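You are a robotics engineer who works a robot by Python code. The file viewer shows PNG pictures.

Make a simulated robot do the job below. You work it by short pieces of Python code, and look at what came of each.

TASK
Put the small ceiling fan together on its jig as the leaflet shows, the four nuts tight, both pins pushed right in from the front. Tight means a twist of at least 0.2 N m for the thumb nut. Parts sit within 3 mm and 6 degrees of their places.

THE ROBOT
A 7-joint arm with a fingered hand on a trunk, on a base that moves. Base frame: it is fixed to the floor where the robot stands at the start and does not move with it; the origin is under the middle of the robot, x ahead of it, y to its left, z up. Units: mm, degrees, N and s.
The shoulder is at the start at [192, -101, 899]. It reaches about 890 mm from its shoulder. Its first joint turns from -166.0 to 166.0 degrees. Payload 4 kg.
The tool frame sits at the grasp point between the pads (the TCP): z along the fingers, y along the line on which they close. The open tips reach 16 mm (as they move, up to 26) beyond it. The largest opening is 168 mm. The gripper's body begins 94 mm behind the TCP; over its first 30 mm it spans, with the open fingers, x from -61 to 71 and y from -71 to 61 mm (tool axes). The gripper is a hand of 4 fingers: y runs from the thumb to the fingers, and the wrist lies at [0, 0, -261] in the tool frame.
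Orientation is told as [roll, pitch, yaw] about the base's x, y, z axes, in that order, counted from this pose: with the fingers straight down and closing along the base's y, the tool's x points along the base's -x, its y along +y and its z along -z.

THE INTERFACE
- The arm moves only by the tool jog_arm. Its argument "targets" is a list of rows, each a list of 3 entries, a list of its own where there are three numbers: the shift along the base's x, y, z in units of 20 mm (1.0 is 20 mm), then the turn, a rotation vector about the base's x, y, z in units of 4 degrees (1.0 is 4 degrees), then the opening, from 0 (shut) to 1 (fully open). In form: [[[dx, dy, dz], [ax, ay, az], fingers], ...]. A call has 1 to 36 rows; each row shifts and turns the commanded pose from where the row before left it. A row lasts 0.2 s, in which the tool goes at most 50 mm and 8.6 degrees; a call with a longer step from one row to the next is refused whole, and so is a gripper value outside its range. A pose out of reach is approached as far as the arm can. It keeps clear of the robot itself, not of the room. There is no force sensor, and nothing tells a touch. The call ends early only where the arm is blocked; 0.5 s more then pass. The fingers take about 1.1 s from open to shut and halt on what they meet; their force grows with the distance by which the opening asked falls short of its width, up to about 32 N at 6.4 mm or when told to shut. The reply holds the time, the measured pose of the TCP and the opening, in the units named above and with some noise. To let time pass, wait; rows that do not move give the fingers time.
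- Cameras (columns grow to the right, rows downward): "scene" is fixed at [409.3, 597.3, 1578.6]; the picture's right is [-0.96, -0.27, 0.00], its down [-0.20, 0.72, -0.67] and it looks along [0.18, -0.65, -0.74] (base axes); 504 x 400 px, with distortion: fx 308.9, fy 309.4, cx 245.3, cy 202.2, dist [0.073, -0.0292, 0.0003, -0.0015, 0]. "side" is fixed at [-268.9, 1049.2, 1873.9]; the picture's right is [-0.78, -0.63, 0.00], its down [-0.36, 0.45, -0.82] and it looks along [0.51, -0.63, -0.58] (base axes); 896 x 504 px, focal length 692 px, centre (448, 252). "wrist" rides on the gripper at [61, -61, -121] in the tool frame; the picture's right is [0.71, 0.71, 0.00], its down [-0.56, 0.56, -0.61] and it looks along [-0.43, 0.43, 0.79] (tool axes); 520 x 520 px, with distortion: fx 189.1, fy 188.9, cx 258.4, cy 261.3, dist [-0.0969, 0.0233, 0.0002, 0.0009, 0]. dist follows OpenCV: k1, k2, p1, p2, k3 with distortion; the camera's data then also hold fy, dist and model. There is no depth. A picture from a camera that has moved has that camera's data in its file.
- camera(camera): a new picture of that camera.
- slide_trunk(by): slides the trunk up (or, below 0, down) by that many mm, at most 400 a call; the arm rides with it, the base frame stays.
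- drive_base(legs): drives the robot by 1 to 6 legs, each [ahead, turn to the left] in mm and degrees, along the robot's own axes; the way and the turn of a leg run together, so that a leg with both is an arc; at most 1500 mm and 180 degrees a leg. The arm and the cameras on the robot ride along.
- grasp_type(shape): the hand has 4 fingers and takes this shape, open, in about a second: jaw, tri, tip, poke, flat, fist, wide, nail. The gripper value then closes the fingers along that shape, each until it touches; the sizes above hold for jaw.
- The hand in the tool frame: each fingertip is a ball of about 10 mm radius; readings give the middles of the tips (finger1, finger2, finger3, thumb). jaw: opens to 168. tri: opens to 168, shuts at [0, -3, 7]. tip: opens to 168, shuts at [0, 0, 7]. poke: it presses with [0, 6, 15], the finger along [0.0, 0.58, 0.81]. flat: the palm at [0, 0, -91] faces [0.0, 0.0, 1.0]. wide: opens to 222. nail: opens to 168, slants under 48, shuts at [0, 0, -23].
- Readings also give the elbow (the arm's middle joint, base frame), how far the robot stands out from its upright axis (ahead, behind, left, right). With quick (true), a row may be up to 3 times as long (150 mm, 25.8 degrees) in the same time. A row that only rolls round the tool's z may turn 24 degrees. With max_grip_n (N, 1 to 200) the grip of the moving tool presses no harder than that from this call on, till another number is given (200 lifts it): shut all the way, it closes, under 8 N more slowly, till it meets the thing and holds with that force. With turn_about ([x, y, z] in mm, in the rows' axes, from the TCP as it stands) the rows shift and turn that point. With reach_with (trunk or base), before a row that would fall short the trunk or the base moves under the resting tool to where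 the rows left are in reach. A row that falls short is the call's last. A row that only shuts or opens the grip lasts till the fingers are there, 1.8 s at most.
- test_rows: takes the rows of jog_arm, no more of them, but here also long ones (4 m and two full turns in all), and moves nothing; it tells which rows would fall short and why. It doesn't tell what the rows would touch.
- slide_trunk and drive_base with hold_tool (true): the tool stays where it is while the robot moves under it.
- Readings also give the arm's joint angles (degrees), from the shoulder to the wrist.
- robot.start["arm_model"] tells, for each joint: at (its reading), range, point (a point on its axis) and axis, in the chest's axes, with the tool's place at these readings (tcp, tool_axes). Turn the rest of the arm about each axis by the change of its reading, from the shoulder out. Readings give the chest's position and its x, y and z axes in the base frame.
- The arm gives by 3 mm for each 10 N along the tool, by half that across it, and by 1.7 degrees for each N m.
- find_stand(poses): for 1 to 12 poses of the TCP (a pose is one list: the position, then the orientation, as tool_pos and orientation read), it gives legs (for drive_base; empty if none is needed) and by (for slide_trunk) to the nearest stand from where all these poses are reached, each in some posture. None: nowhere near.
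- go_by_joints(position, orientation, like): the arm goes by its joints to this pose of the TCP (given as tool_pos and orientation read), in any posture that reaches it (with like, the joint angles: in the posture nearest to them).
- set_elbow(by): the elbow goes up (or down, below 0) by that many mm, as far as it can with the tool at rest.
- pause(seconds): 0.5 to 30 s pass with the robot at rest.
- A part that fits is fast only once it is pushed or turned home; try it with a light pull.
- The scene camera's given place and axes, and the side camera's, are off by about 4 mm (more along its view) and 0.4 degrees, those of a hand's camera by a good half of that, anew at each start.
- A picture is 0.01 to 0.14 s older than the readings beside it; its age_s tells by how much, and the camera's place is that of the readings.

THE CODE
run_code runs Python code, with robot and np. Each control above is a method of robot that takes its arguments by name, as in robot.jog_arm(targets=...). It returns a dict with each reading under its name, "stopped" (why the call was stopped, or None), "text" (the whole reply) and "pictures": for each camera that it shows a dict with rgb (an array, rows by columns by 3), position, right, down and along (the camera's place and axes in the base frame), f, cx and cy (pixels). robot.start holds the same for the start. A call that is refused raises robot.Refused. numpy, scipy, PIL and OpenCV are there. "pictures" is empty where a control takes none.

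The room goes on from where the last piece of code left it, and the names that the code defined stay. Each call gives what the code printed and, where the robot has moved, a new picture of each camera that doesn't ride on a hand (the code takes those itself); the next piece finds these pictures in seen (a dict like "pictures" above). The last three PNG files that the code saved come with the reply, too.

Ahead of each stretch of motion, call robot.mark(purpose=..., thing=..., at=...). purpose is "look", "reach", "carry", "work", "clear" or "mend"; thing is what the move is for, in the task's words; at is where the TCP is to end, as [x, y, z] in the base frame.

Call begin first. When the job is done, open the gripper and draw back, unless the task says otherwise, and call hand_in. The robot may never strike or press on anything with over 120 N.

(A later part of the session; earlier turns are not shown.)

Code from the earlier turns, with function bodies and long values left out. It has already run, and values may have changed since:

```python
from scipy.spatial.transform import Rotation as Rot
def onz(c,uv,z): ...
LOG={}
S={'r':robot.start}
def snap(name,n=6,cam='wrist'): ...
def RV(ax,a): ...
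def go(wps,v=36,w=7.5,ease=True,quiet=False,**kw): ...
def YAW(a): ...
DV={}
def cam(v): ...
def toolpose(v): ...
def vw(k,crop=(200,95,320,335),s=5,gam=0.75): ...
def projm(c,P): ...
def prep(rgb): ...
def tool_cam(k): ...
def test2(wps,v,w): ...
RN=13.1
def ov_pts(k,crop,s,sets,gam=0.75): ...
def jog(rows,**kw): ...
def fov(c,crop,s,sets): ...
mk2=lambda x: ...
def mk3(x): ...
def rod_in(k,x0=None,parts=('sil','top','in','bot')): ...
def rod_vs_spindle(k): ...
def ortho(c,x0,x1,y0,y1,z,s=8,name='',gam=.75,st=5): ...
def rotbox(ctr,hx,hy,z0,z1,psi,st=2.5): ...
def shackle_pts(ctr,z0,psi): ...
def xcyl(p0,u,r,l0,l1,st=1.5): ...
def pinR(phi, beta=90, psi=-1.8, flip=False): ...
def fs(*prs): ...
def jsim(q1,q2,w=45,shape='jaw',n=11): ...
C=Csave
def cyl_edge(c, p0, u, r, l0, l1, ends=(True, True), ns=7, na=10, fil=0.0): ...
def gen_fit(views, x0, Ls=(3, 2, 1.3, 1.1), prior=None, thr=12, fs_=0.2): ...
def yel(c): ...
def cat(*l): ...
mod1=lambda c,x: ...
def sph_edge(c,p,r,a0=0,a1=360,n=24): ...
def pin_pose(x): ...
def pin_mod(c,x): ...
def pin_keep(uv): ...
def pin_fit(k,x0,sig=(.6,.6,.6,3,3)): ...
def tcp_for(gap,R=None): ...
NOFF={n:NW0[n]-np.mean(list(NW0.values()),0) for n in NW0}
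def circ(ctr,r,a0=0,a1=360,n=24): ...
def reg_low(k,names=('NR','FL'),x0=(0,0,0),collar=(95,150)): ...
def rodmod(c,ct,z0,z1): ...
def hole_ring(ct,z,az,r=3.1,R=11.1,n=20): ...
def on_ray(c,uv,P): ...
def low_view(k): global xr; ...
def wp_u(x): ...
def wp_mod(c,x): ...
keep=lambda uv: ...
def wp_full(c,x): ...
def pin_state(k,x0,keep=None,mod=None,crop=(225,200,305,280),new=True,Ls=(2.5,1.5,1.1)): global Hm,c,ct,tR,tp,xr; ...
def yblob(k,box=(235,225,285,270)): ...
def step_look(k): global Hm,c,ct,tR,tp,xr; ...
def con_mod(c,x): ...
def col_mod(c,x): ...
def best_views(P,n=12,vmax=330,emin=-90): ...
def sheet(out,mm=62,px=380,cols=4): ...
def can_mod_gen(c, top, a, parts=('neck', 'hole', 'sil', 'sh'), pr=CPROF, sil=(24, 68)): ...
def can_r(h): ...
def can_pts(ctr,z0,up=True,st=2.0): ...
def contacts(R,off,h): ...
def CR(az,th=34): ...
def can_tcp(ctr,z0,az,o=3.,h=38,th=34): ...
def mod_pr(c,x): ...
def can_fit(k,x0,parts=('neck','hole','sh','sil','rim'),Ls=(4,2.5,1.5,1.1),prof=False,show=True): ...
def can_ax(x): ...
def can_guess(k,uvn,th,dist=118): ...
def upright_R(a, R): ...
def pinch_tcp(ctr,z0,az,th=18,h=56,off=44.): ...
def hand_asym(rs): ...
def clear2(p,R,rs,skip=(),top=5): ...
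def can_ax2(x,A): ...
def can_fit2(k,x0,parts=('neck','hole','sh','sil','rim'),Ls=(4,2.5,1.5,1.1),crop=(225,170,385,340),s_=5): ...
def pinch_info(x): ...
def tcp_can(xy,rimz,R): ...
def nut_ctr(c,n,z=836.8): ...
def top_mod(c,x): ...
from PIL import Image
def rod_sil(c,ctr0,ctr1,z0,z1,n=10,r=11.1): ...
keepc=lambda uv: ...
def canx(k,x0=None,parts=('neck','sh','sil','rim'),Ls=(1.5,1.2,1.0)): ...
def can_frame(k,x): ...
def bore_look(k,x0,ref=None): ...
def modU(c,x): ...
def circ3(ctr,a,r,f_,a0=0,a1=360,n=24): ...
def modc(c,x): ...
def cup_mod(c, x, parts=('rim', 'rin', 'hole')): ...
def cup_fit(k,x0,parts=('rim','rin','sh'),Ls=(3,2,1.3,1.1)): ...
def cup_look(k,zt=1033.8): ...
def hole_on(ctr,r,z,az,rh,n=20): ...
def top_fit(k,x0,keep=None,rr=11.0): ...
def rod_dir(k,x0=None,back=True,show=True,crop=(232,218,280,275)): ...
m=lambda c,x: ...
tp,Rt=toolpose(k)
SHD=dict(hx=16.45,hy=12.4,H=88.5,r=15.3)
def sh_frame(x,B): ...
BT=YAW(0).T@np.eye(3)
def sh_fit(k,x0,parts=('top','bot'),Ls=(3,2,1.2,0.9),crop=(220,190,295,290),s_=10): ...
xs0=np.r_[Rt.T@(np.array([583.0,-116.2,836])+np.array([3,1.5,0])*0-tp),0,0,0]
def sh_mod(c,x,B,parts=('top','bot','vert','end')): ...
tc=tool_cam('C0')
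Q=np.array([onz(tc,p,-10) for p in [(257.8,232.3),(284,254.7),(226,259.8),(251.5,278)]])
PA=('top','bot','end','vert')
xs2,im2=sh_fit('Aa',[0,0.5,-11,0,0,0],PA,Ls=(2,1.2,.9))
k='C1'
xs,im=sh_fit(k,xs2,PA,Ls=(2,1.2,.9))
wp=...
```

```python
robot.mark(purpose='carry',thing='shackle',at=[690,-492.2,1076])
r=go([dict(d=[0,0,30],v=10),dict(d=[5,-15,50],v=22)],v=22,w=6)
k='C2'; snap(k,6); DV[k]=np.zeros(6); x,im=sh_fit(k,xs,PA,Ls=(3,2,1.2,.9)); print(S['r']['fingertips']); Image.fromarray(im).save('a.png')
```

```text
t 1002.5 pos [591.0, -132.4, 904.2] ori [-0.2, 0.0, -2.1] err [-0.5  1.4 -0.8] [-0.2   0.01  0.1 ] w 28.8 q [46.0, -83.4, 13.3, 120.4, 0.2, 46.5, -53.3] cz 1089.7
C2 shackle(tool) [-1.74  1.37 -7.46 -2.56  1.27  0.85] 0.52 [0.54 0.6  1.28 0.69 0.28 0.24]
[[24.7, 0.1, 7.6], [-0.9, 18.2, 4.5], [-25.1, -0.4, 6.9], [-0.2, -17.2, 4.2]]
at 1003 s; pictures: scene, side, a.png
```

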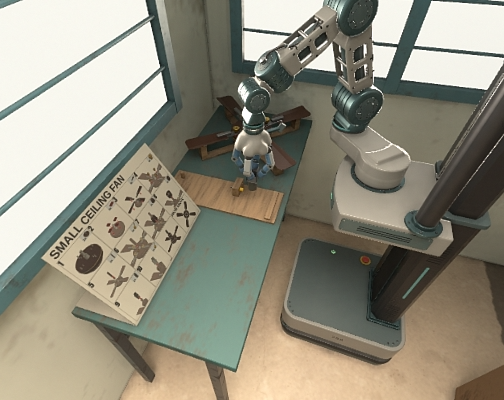

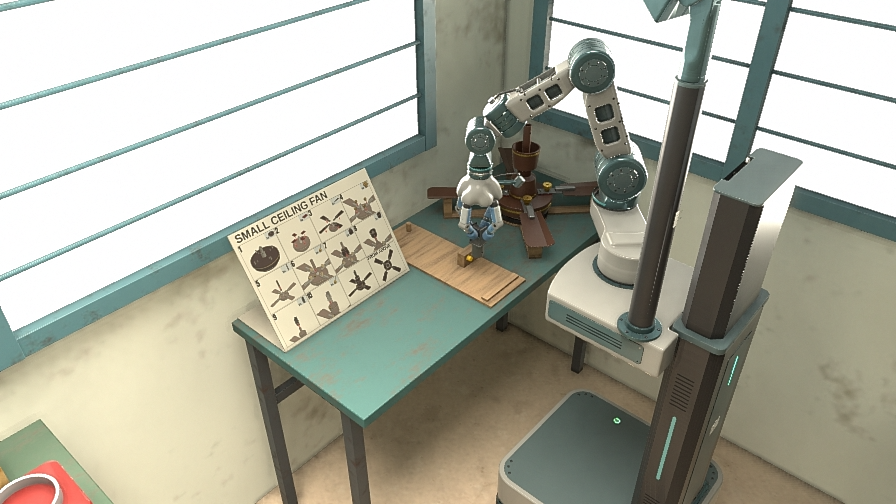

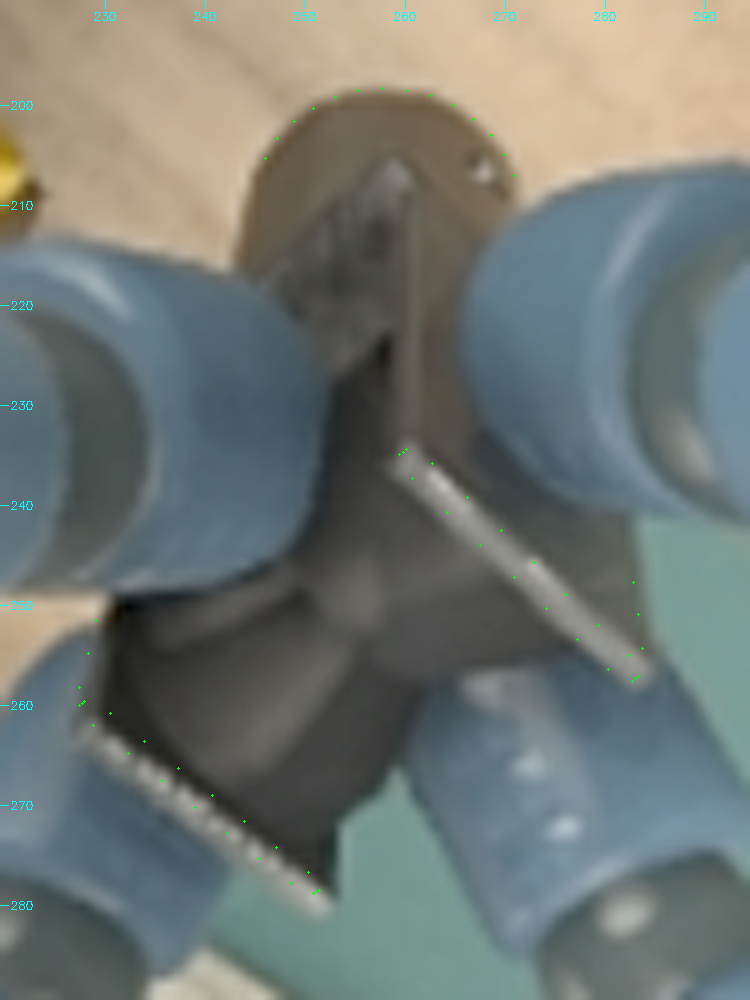

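```python
wp=[dict(p=[612,-195,1000]),dict(p=[670,-370,1112]),dict(p=[690,-440,1121]),dict(p=[690,-466,1120],v=16)]
r=go(wp,v=26,w=6)
k='C3'; snap(k,12); DV[k]=np.zeros(6); x,im=sh_fit(k,xs,PA,Ls=(1.2,1.0,.9),crop=(205,170,300,290),s_=9); print(S['r']['fingertips']); Image.fromarray(im).save('a.png')
Image.fromarray(vw(k,(140,90,380,330),4,0.7)).save('b.png')
```

```text
t 1006.7 pos [691.9, -463.4, 1120.4] ori [0.0, -0.1, -2.0] err [1.9 2.6 0.4] [-0.  -0.1  0.2] w 29.0 q [56.4, -41.2, 21.6, 63.5, -0.6, 95.0, -105.2] cz 1089.3
C3 shackle(tool) [ -0.85   0.72 -10.02  -0.17   0.99   0.41] 0.63 [0.45 0.6  0.88 0.92 0.48 0.3 ]
[[24.7, 0.1, 7.6], [-0.9, 18.2, 4.5], [-25.1, -0.4, 6.9], [-0.2, -17.2, 4.2]]
at 1007 s; pictures: scene, side, a.png, b.png
```

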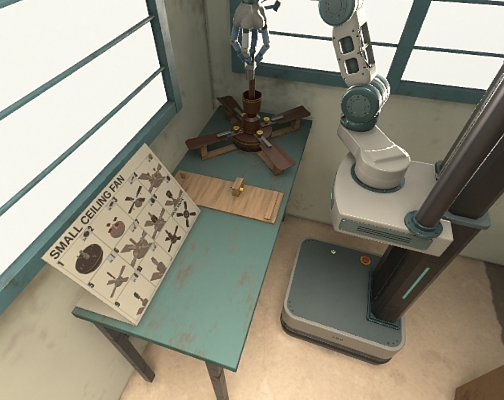

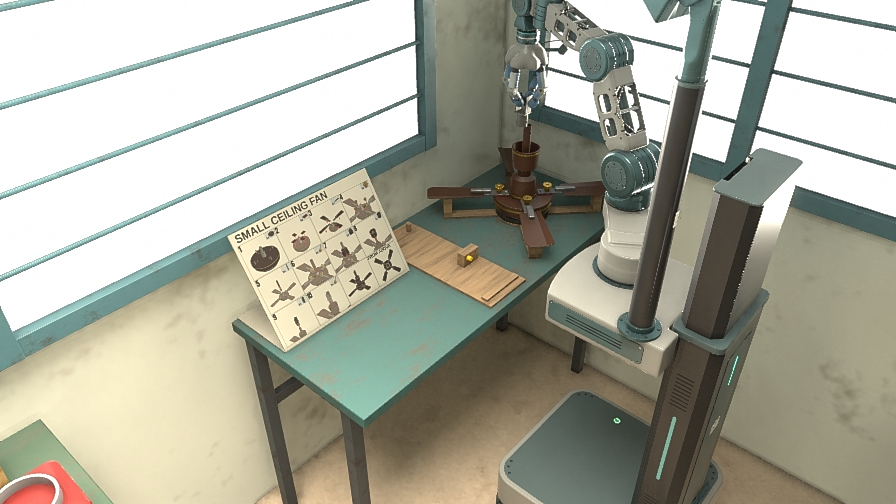

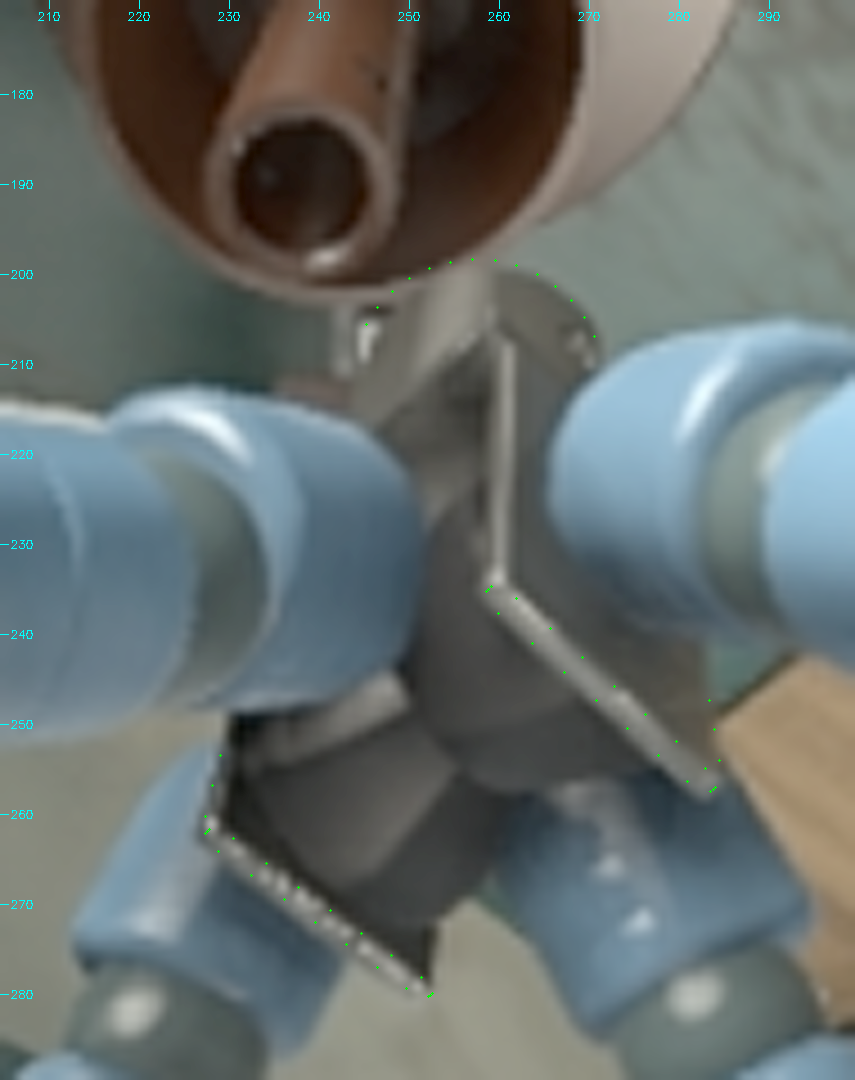

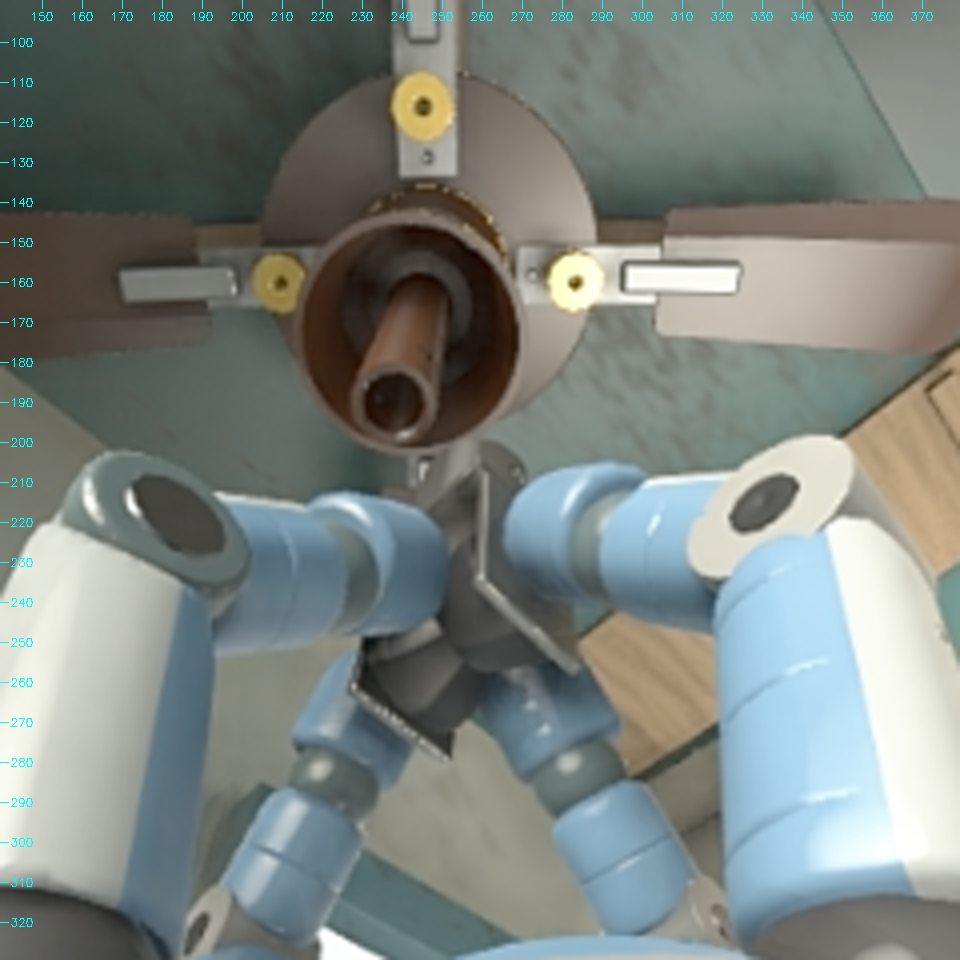

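```python
ims=[]
def sock_mod(c,x,zb=78.6):
    o=np.r_[x[:2],zb]; top=np.array([-0.8,1.0,-10.]); up=(top-o)/np.linalg.norm(top-o); f=c['position']-o; f=f-up*(f@up); D=np.linalg.norm(f); f/=D; e=np.cross(up,f); ph=np.arccos(x[2]/D)
    l=[circ3(o,up,x[2]-0.0,f,-68,68,18)]
    for sg,hs in ((1,(4,9)),(-1,(4,24))):
        n=np.cos(ph)*f+sg*np.sin(ph)*e; pts=np.array([o+x[2]*n+h*up for h in np.linspace(*hs,5)]); l.append((pts,np.tile(up,(5,1))))
    return cat(*l)
for k in ['C1','C2','C3']:
    tc=tool_cam(k); x,s,sd=gen_fit([(tc,prep(tc['rgb']),sock_mod,None)],[-0.5,2.2,15.2],Ls=(1.5,1.1,.9)); print(k,x,s,sd); ims.append(fov(tc,(236,190,280,225),11,[(sock_mod(tc,x)[0],(0,255,0))]))
    if k=='C2': xsock=x
Image.fromarray(np.hstack(ims)).save('a.png')
k='C3'; c=cam(k); tp,Rt=toolpose(k); Z=np.array([0,0,1.])
m0=lambda c,x: cat(circ3(np.r_[x[:2],1033.5],Z,x[2],c['position']-np.r_[x[:2],0],0,360,24))
p0_=onz(c,[238,189.8],1033.5)
xt,s,sd=gen_fit([(c,prep(c['rgb']),m0,None)],[p0_[0],p0_[1],8.2],Ls=(1.5,1.1,.9)); print(xt,s,sd)
sb=tp+Rt@np.r_[xsock[:2],78.6]; nn=np.mean([onz(c,nut_ctr(c,n),836.8)[:2]-NOFF[n] for n in('NL','NR')],0)
print('tool',tp,'socket bottom',sb,'delta',xt[:2]-sb[:2],'nuts',nn,'rod-nuts',xt[:2]-nn)
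Image.fromarray(ov_pts(k,(215,165,265,210),16,[(m0(c,xt)[0],(0,255,0)),(circ(np.r_[xt[:2],1033.3],11.5,0,360,36)[0],(255,0,0))],0.6)).save('b.png')
```

```text
C1 [-0.51  2.53 15.45] 0.22 [0.14 0.2  0.15]
C2 [-0.32  2.82 15.57] 0.15 [0.1  0.13 0.1 ]
C3 [-2.26  3.29 17.16] 0.56 [0.64 0.79 0.58]
[ 689.14 -493.53    8.31] 0.17 [0.08 0.07 0.05]
tool [ 690.03 -465.65 1120.58] socket bottom [ 690.43 -462.85 1041.98] delta [ -1.29 -30.68] nuts [ 690.46 -493.19] rod-nuts [-1.32 -0.34]
at 1007 s; pictures: a.png, b.png
```

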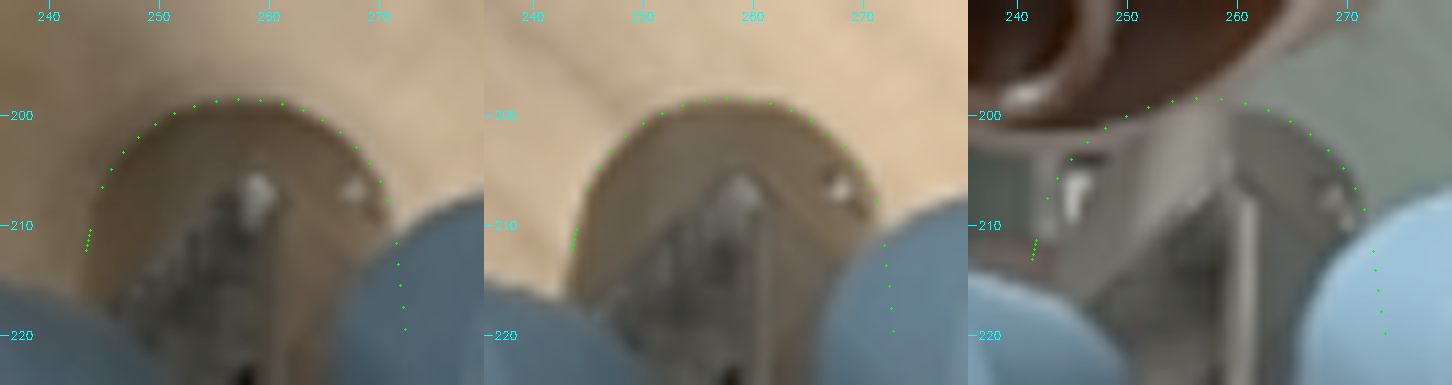

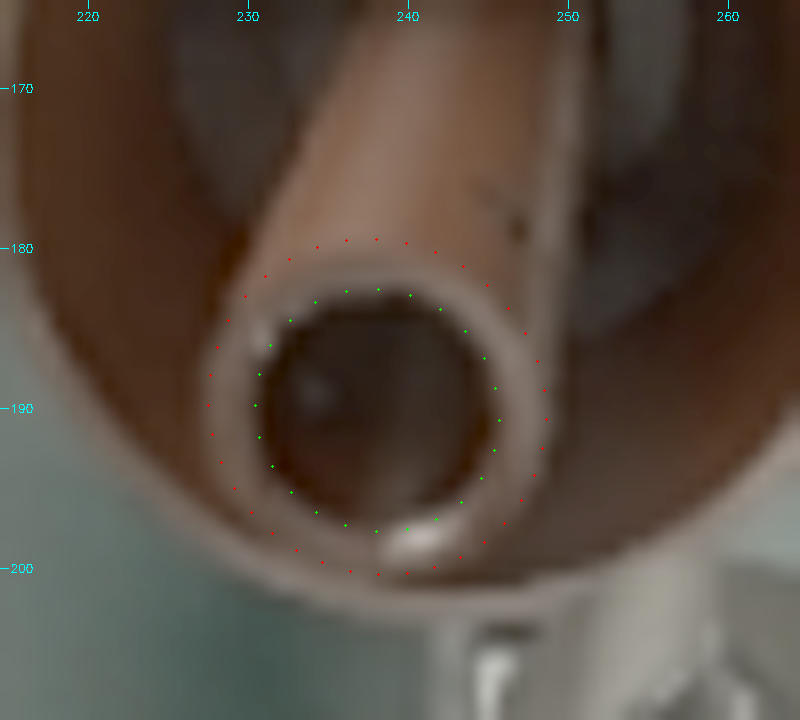

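```python
RSH=RV([1,0,0],-1.2)@YAW(-2.2)
r=go([dict(d=[-1.0,-22,-1],R=RSH,v=12),dict(d=[-0.3,-7.2,-4.2],v=6)],v=12,ease=False)
def sock_look(k):
    snap(k,12); DV[k]=np.zeros(6); c=cam(k); tp,Rt=toolpose(k); tc=tool_cam(k)
    x,s,sd=gen_fit([(tc,prep(tc['rgb']),sock_mod,None)],xsock,Ls=(1.5,1.1,.9),prior=(xsock,np.array([9,9,.02]))); 
    sb=tp+Rt@np.r_[x[:2],78.6]; nn=np.mean([onz(c,nut_ctr(c,n),836.8)[:2]-NOFF[n] for n in('NL','NR','FR')],0)
    f=c['position'][:2]-nn; f/=np.linalg.norm(f); e=np.array([-f[1],f[0]]); o=nn+RN
    m1=lambda c,y: rod_sil(c,nn,o+y[0]*e,965,1012,10,11.5)
    y,s1,_=gen_fit([(c,prep(c['rgb']),m1,None)],[0.],Ls=(1.8,1.2,1.0))
    print('sock(tool)',x,s,'bottom',sb,'nuts',nn,'rod by nuts',o,'lateral fix',y,s1,'delta',o+y[0]*e-sb[:2],'f',f)
    tcP=sock_mod(tc,x)[0]@Rt.T+tp
    Image.fromarray(ov_pts(k,(225,160,290,230),14,[(tcP,(0,255,0)),(m1(c,y)[0],(255,0,0))],0.6)).save('a.png'); return x
c=cam('C3'); nn=np.mean([onz(c,nut_ctr(c,n),836.8)[:2]-NOFF[n] for n in('NL','NR','FR')],0); RN=xt[:2]-nn; print(RN)
x=sock_look('C4')
```

```text
t 1007.9 pos [690.8, -494.9, 1115.0] ori [-1.1, -0.1, -1.9] err [2.1 0.3 0.2] [ 0.1  -0.06  0.3 ] w 29.0 q [57.6, -37.4, 24.3, 60.4, -10.8, 94.8, -100.1] cz 1089.3
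[-1.12 -0.15]
sock(tool) [-0.22  4.11 15.58] 0.26 bottom [ 690.79 -493.83 1037.24] nuts [ 690.85 -492.58] rod by nuts [ 689.73 -492.73] lateral fix [1.03] 0.26 delta [-0.37  0.34] f [-0.74 -0.67]
at 1008 s; pictures: scene, side, a.png
```

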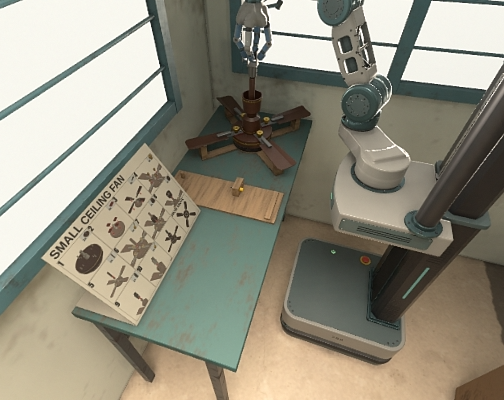

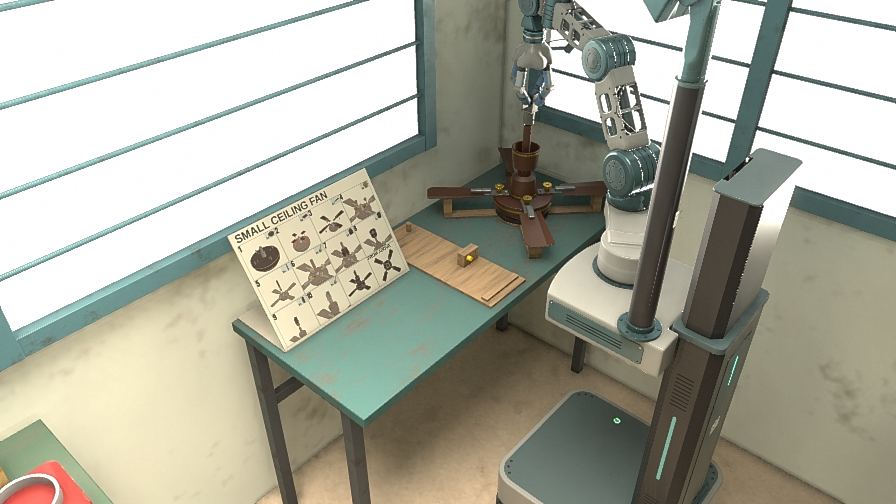

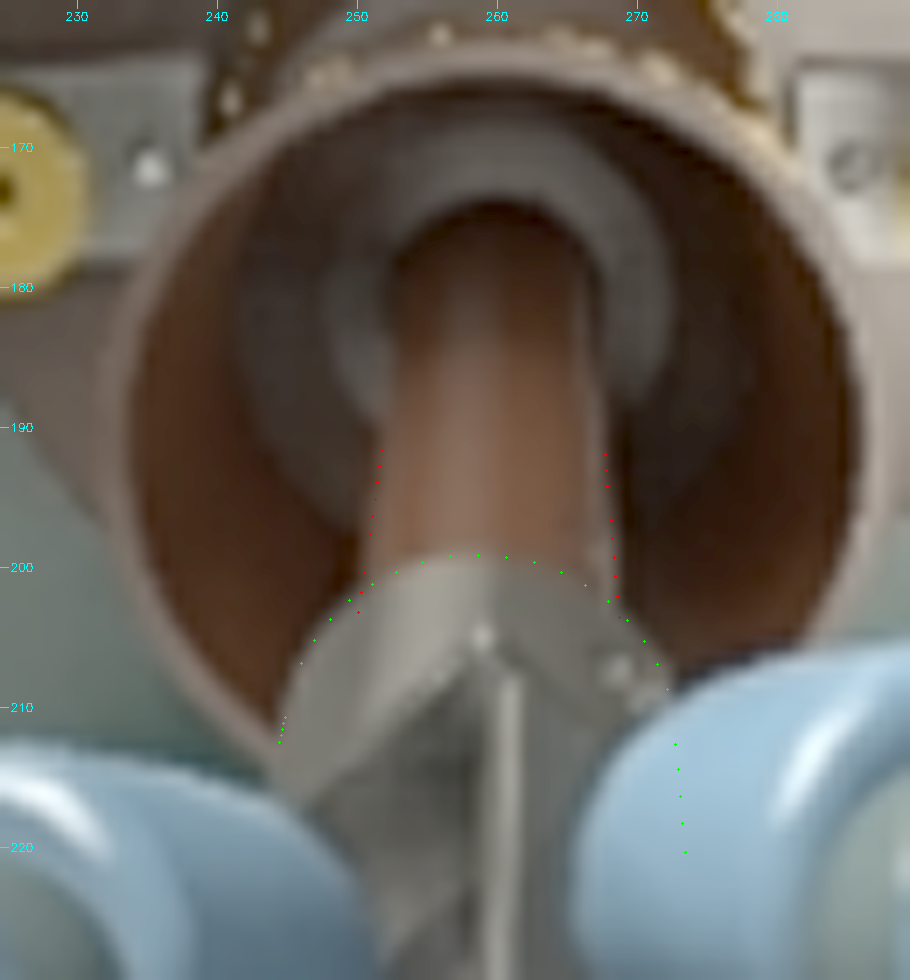

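```python
r=go([dict(d=[-0.4,0.4,-1.5],n=1),dict(d=[0,0,-7.5])],v=4,ease=False)
x=sock_look('C5'); xq,im=sh_fit('C5',xs,('top','end','vert'),Ls=(2,1.2,.9),crop=(220,190,295,290)); xq,im0=sh_fit('C4',xs,('top','end','vert'),Ls=(2,1.2,.9),crop=(220,190,295,290)); Image.fromarray(np.hstack([im0,im])).save('b.png'); print(S['r']['fingertips'])
```

```text
t 1009.0 pos [687.9, -494.0, 1108.4] ori [-1.1, -0.3, -2.1] err [-0.4  0.8  2.6] [ 0.09 -0.26  0.1 ] w 28.9 q [60.1, -39.8, 24.6, 61.4, -15.8, 93.4, -95.1] cz 1089.4
sock(tool) [-1.59  3.35 15.57] 0.29 bottom [ 690.03 -492.22 1030.5 ] nuts [ 691.32 -491.08] rod by nuts [ 690.2  -491.22] lateral fix [1.65] 0.44 delta [ 1.23 -0.26] f [-0.77 -0.64]
C5 shackle(tool) [ -0.04  -0.09 -10.91  -0.75   4.58   1.3 ] 0.58 [0.58 0.58 1.21 0.75 1.5  1.3 ]
C4 shackle(tool) [ -0.19  -0.51 -11.    -0.2    5.     2.94] 0.55 [0.7  0.63 1.32 0.74 1.55 1.28]
[[24.7, 0.1, 7.6], [-0.2, 17.4, 3.5], [-23.2, -0.6, 6.5], [-0.2, -17.2, 4.2]]
at 1009 s; pictures: scene, side, a.png, b.png
```

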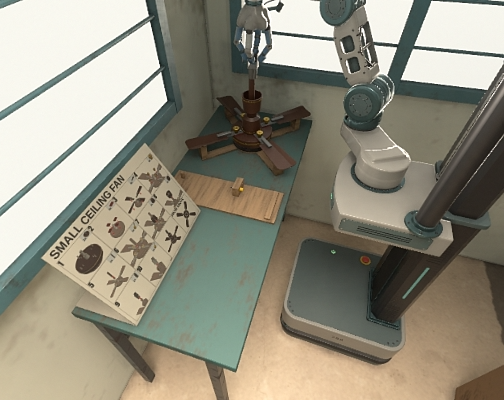

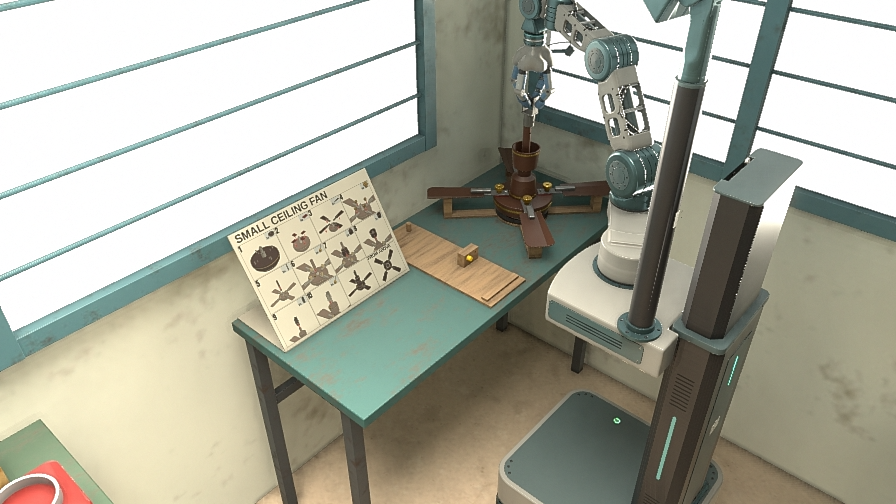

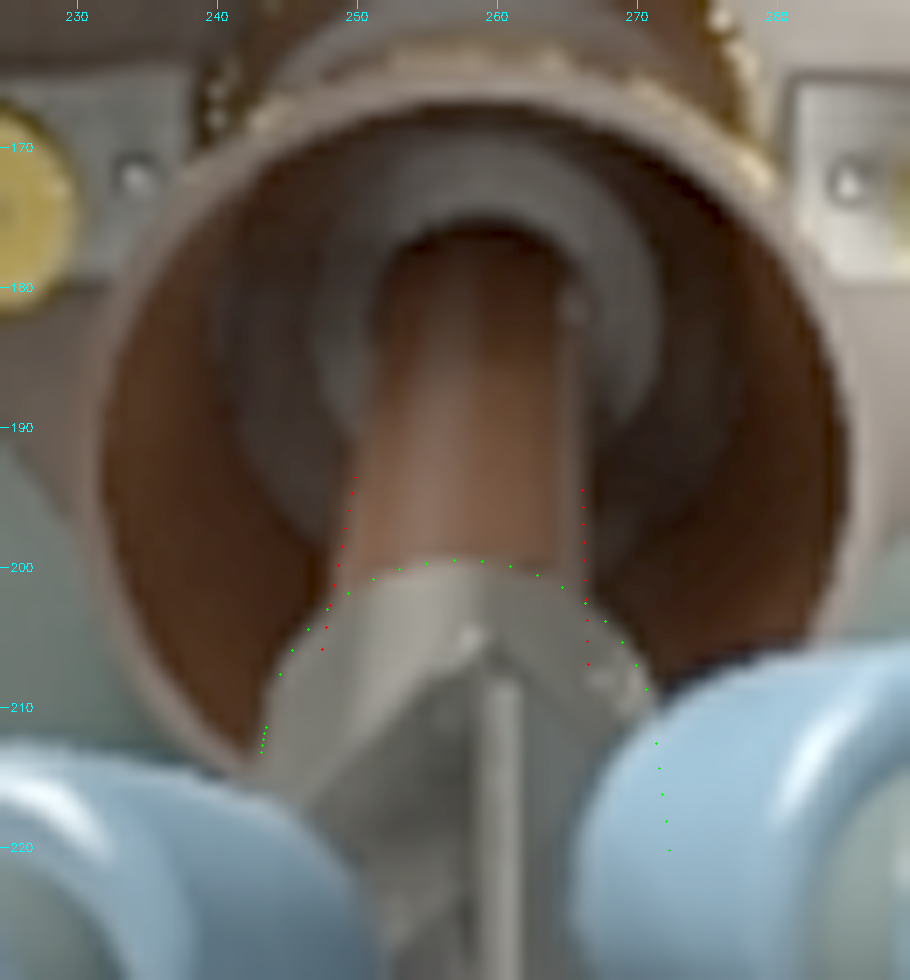

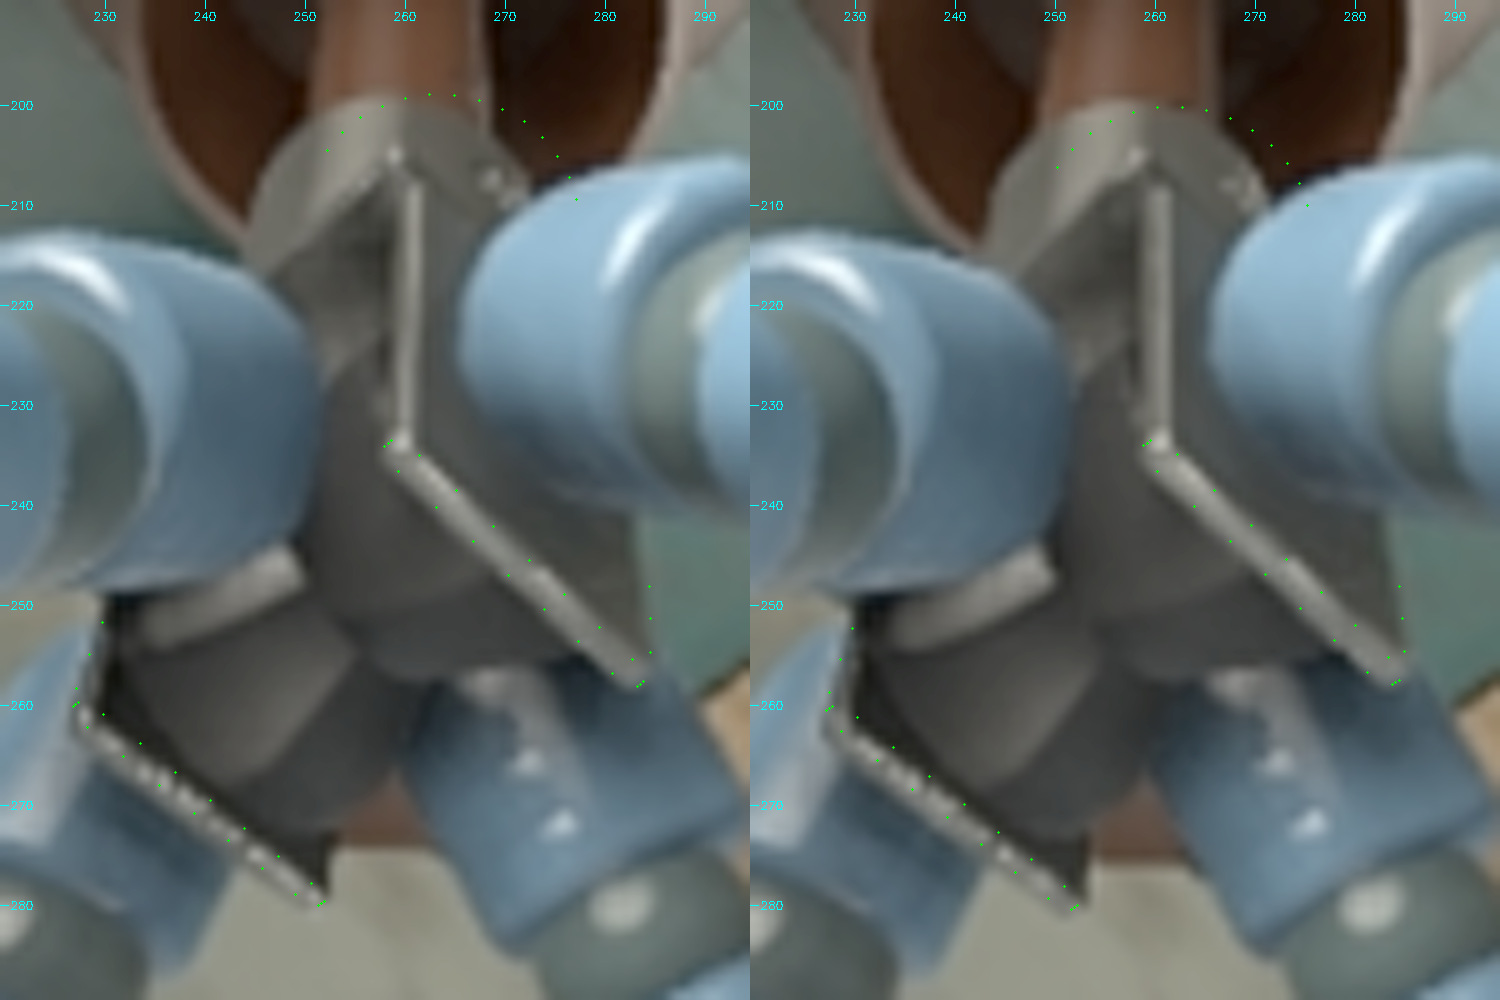

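```python
r=go([dict(d=[2.2,-0.4,0],n=1),dict(d=[0,0,-3.5],n=1)],v=4,ease=False)
x=sock_look('C6'); print(S['r']['fingertips'])
Image.fromarray(np.hstack([vw(k,(220,190,295,290),9,0.7) for k in ('C5','C6')])).save('b.png')
```

```text
t 1010.0 pos [689.8, -494.2, 1108.4] ori [-1.3, -0.4, -2.1] err [-0.7  1.   6.1] [-0.11 -0.35  0.1 ] w 29.2 q [61.0, -40.7, 26.0, 59.6, -18.5, 93.8, -92.5] cz 1090.1
sock(tool) [-2.95  4.74 15.57] 0.3 bottom [ 693.37 -492.73 1031.04] nuts [ 691.64 -492.12] rod by nuts [ 690.52 -492.27] lateral fix [3.04] 0.33 delta [-0.89 -1.85] f [-0.76 -0.65]
[[24.7, 0.1, 7.6], [-0.2, 17.4, 3.5], [-23.2, -0.6, 6.5], [-0.2, -17.2, 4.2]]
at 1010 s; pictures: scene, side, a.png, b.png
```

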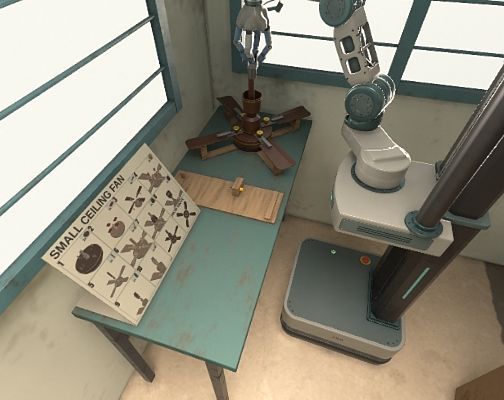

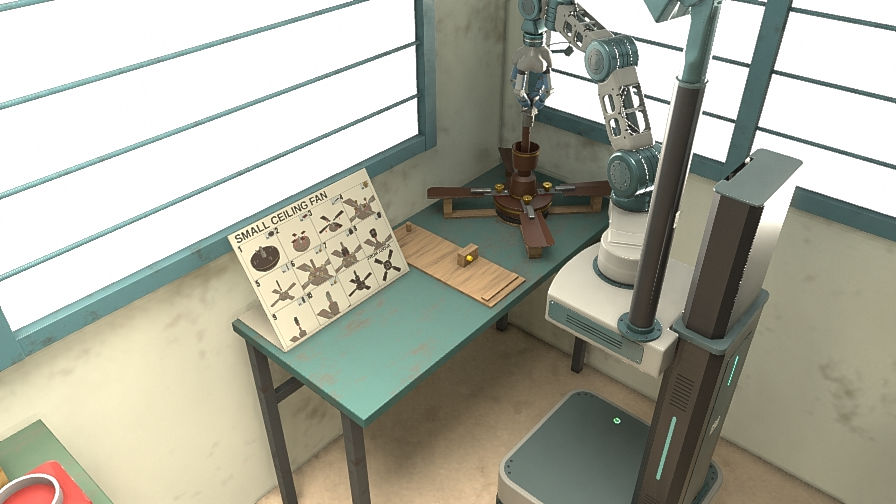

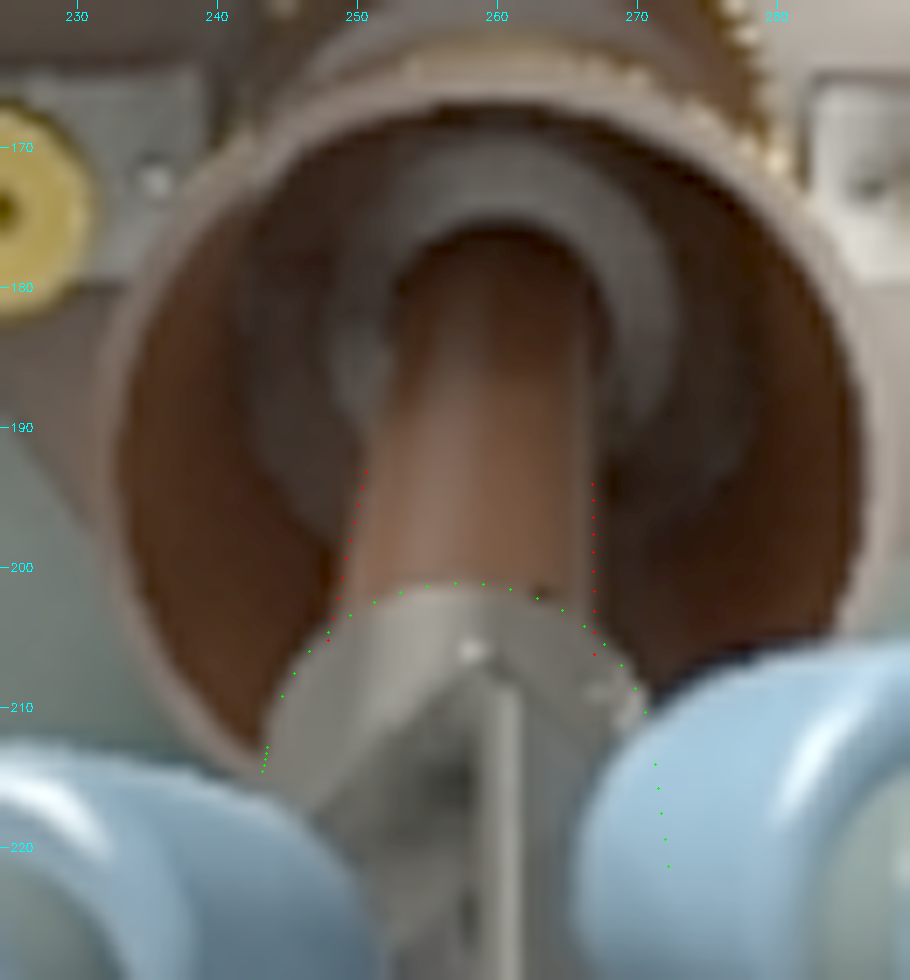

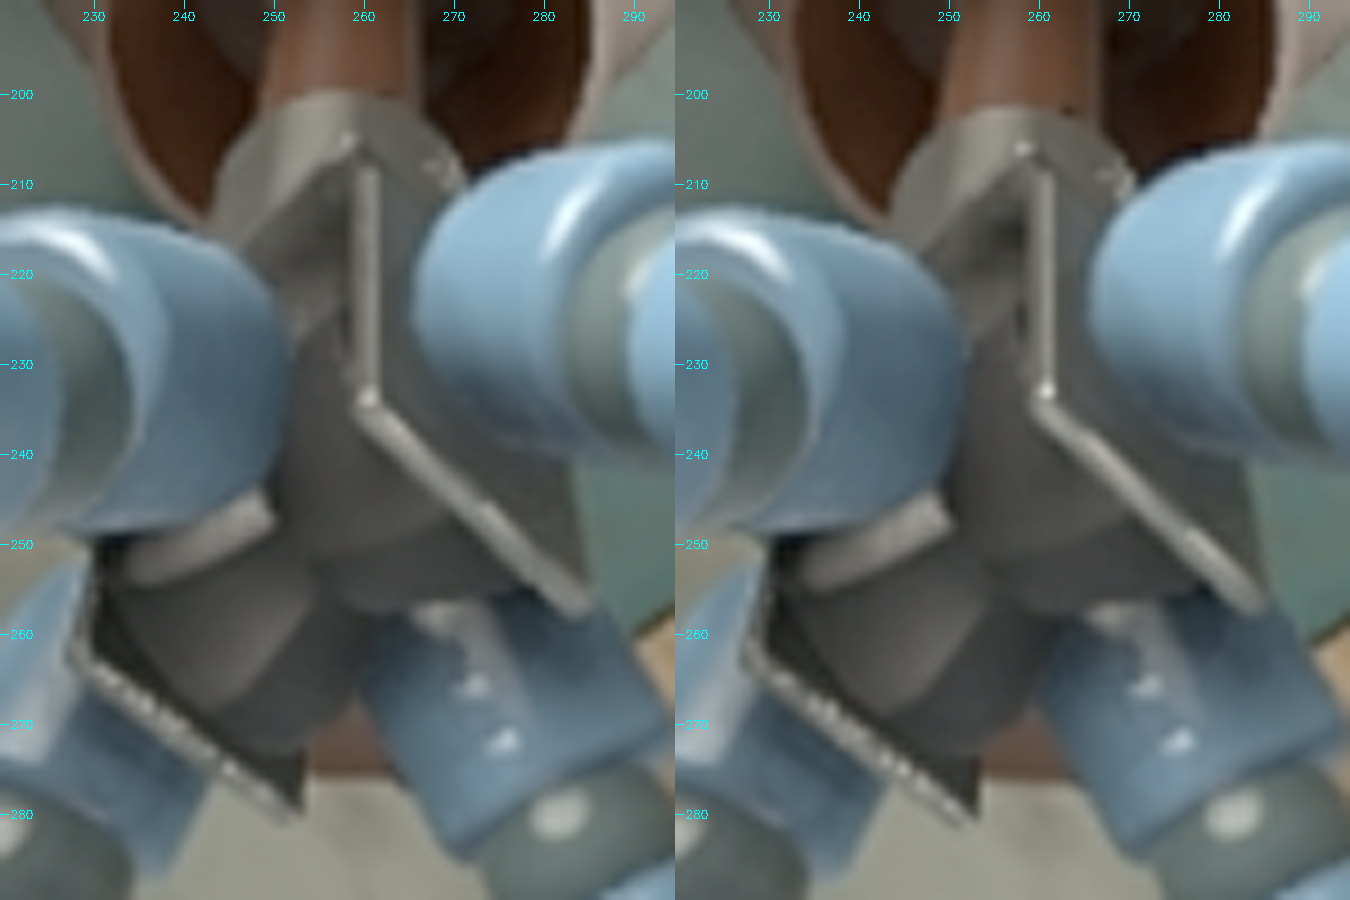

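```python
robot.mark(purpose='mend',thing='shackle',at=[690.5,-495,1076])
r=go(dict(d=[0,0,9.5]),v=6,ease=False)
x=sock_look('C7'); print(S['r']['fingertips'])
Image.fromarray(np.hstack([vw(k,(220,190,295,290),9,0.7) for k in ('C4','C7')])).save('b.png')
```

```text
t 1010.9 pos [690.0, -494.5, 1112.2] ori [-1.2, 0.1, -2.2] err [-0.5  0.7  0.4] [ 0.    0.15 -0.  ] w 29.3 q [58.2, -37.8, 25.1, 59.8, -14.1, 94.8, -96.9] cz 1089.6
sock(tool) [-1.52  6.01 15.57] 0.37 bottom [ 693.12 -490.42 1034.84] nuts [ 691.32 -490.61] rod by nuts [ 690.2  -490.75] lateral fix [0.93] 0.2 delta [-2.29 -1.02] f [-0.74 -0.68]
[[24.7, 0.1, 7.6], [0.4, 16.8, 2.9], [-23.2, -0.6, 6.5], [0.6, -19.1, 3.8]]
at 1011 s; pictures: scene, side, a.png, b.png
```

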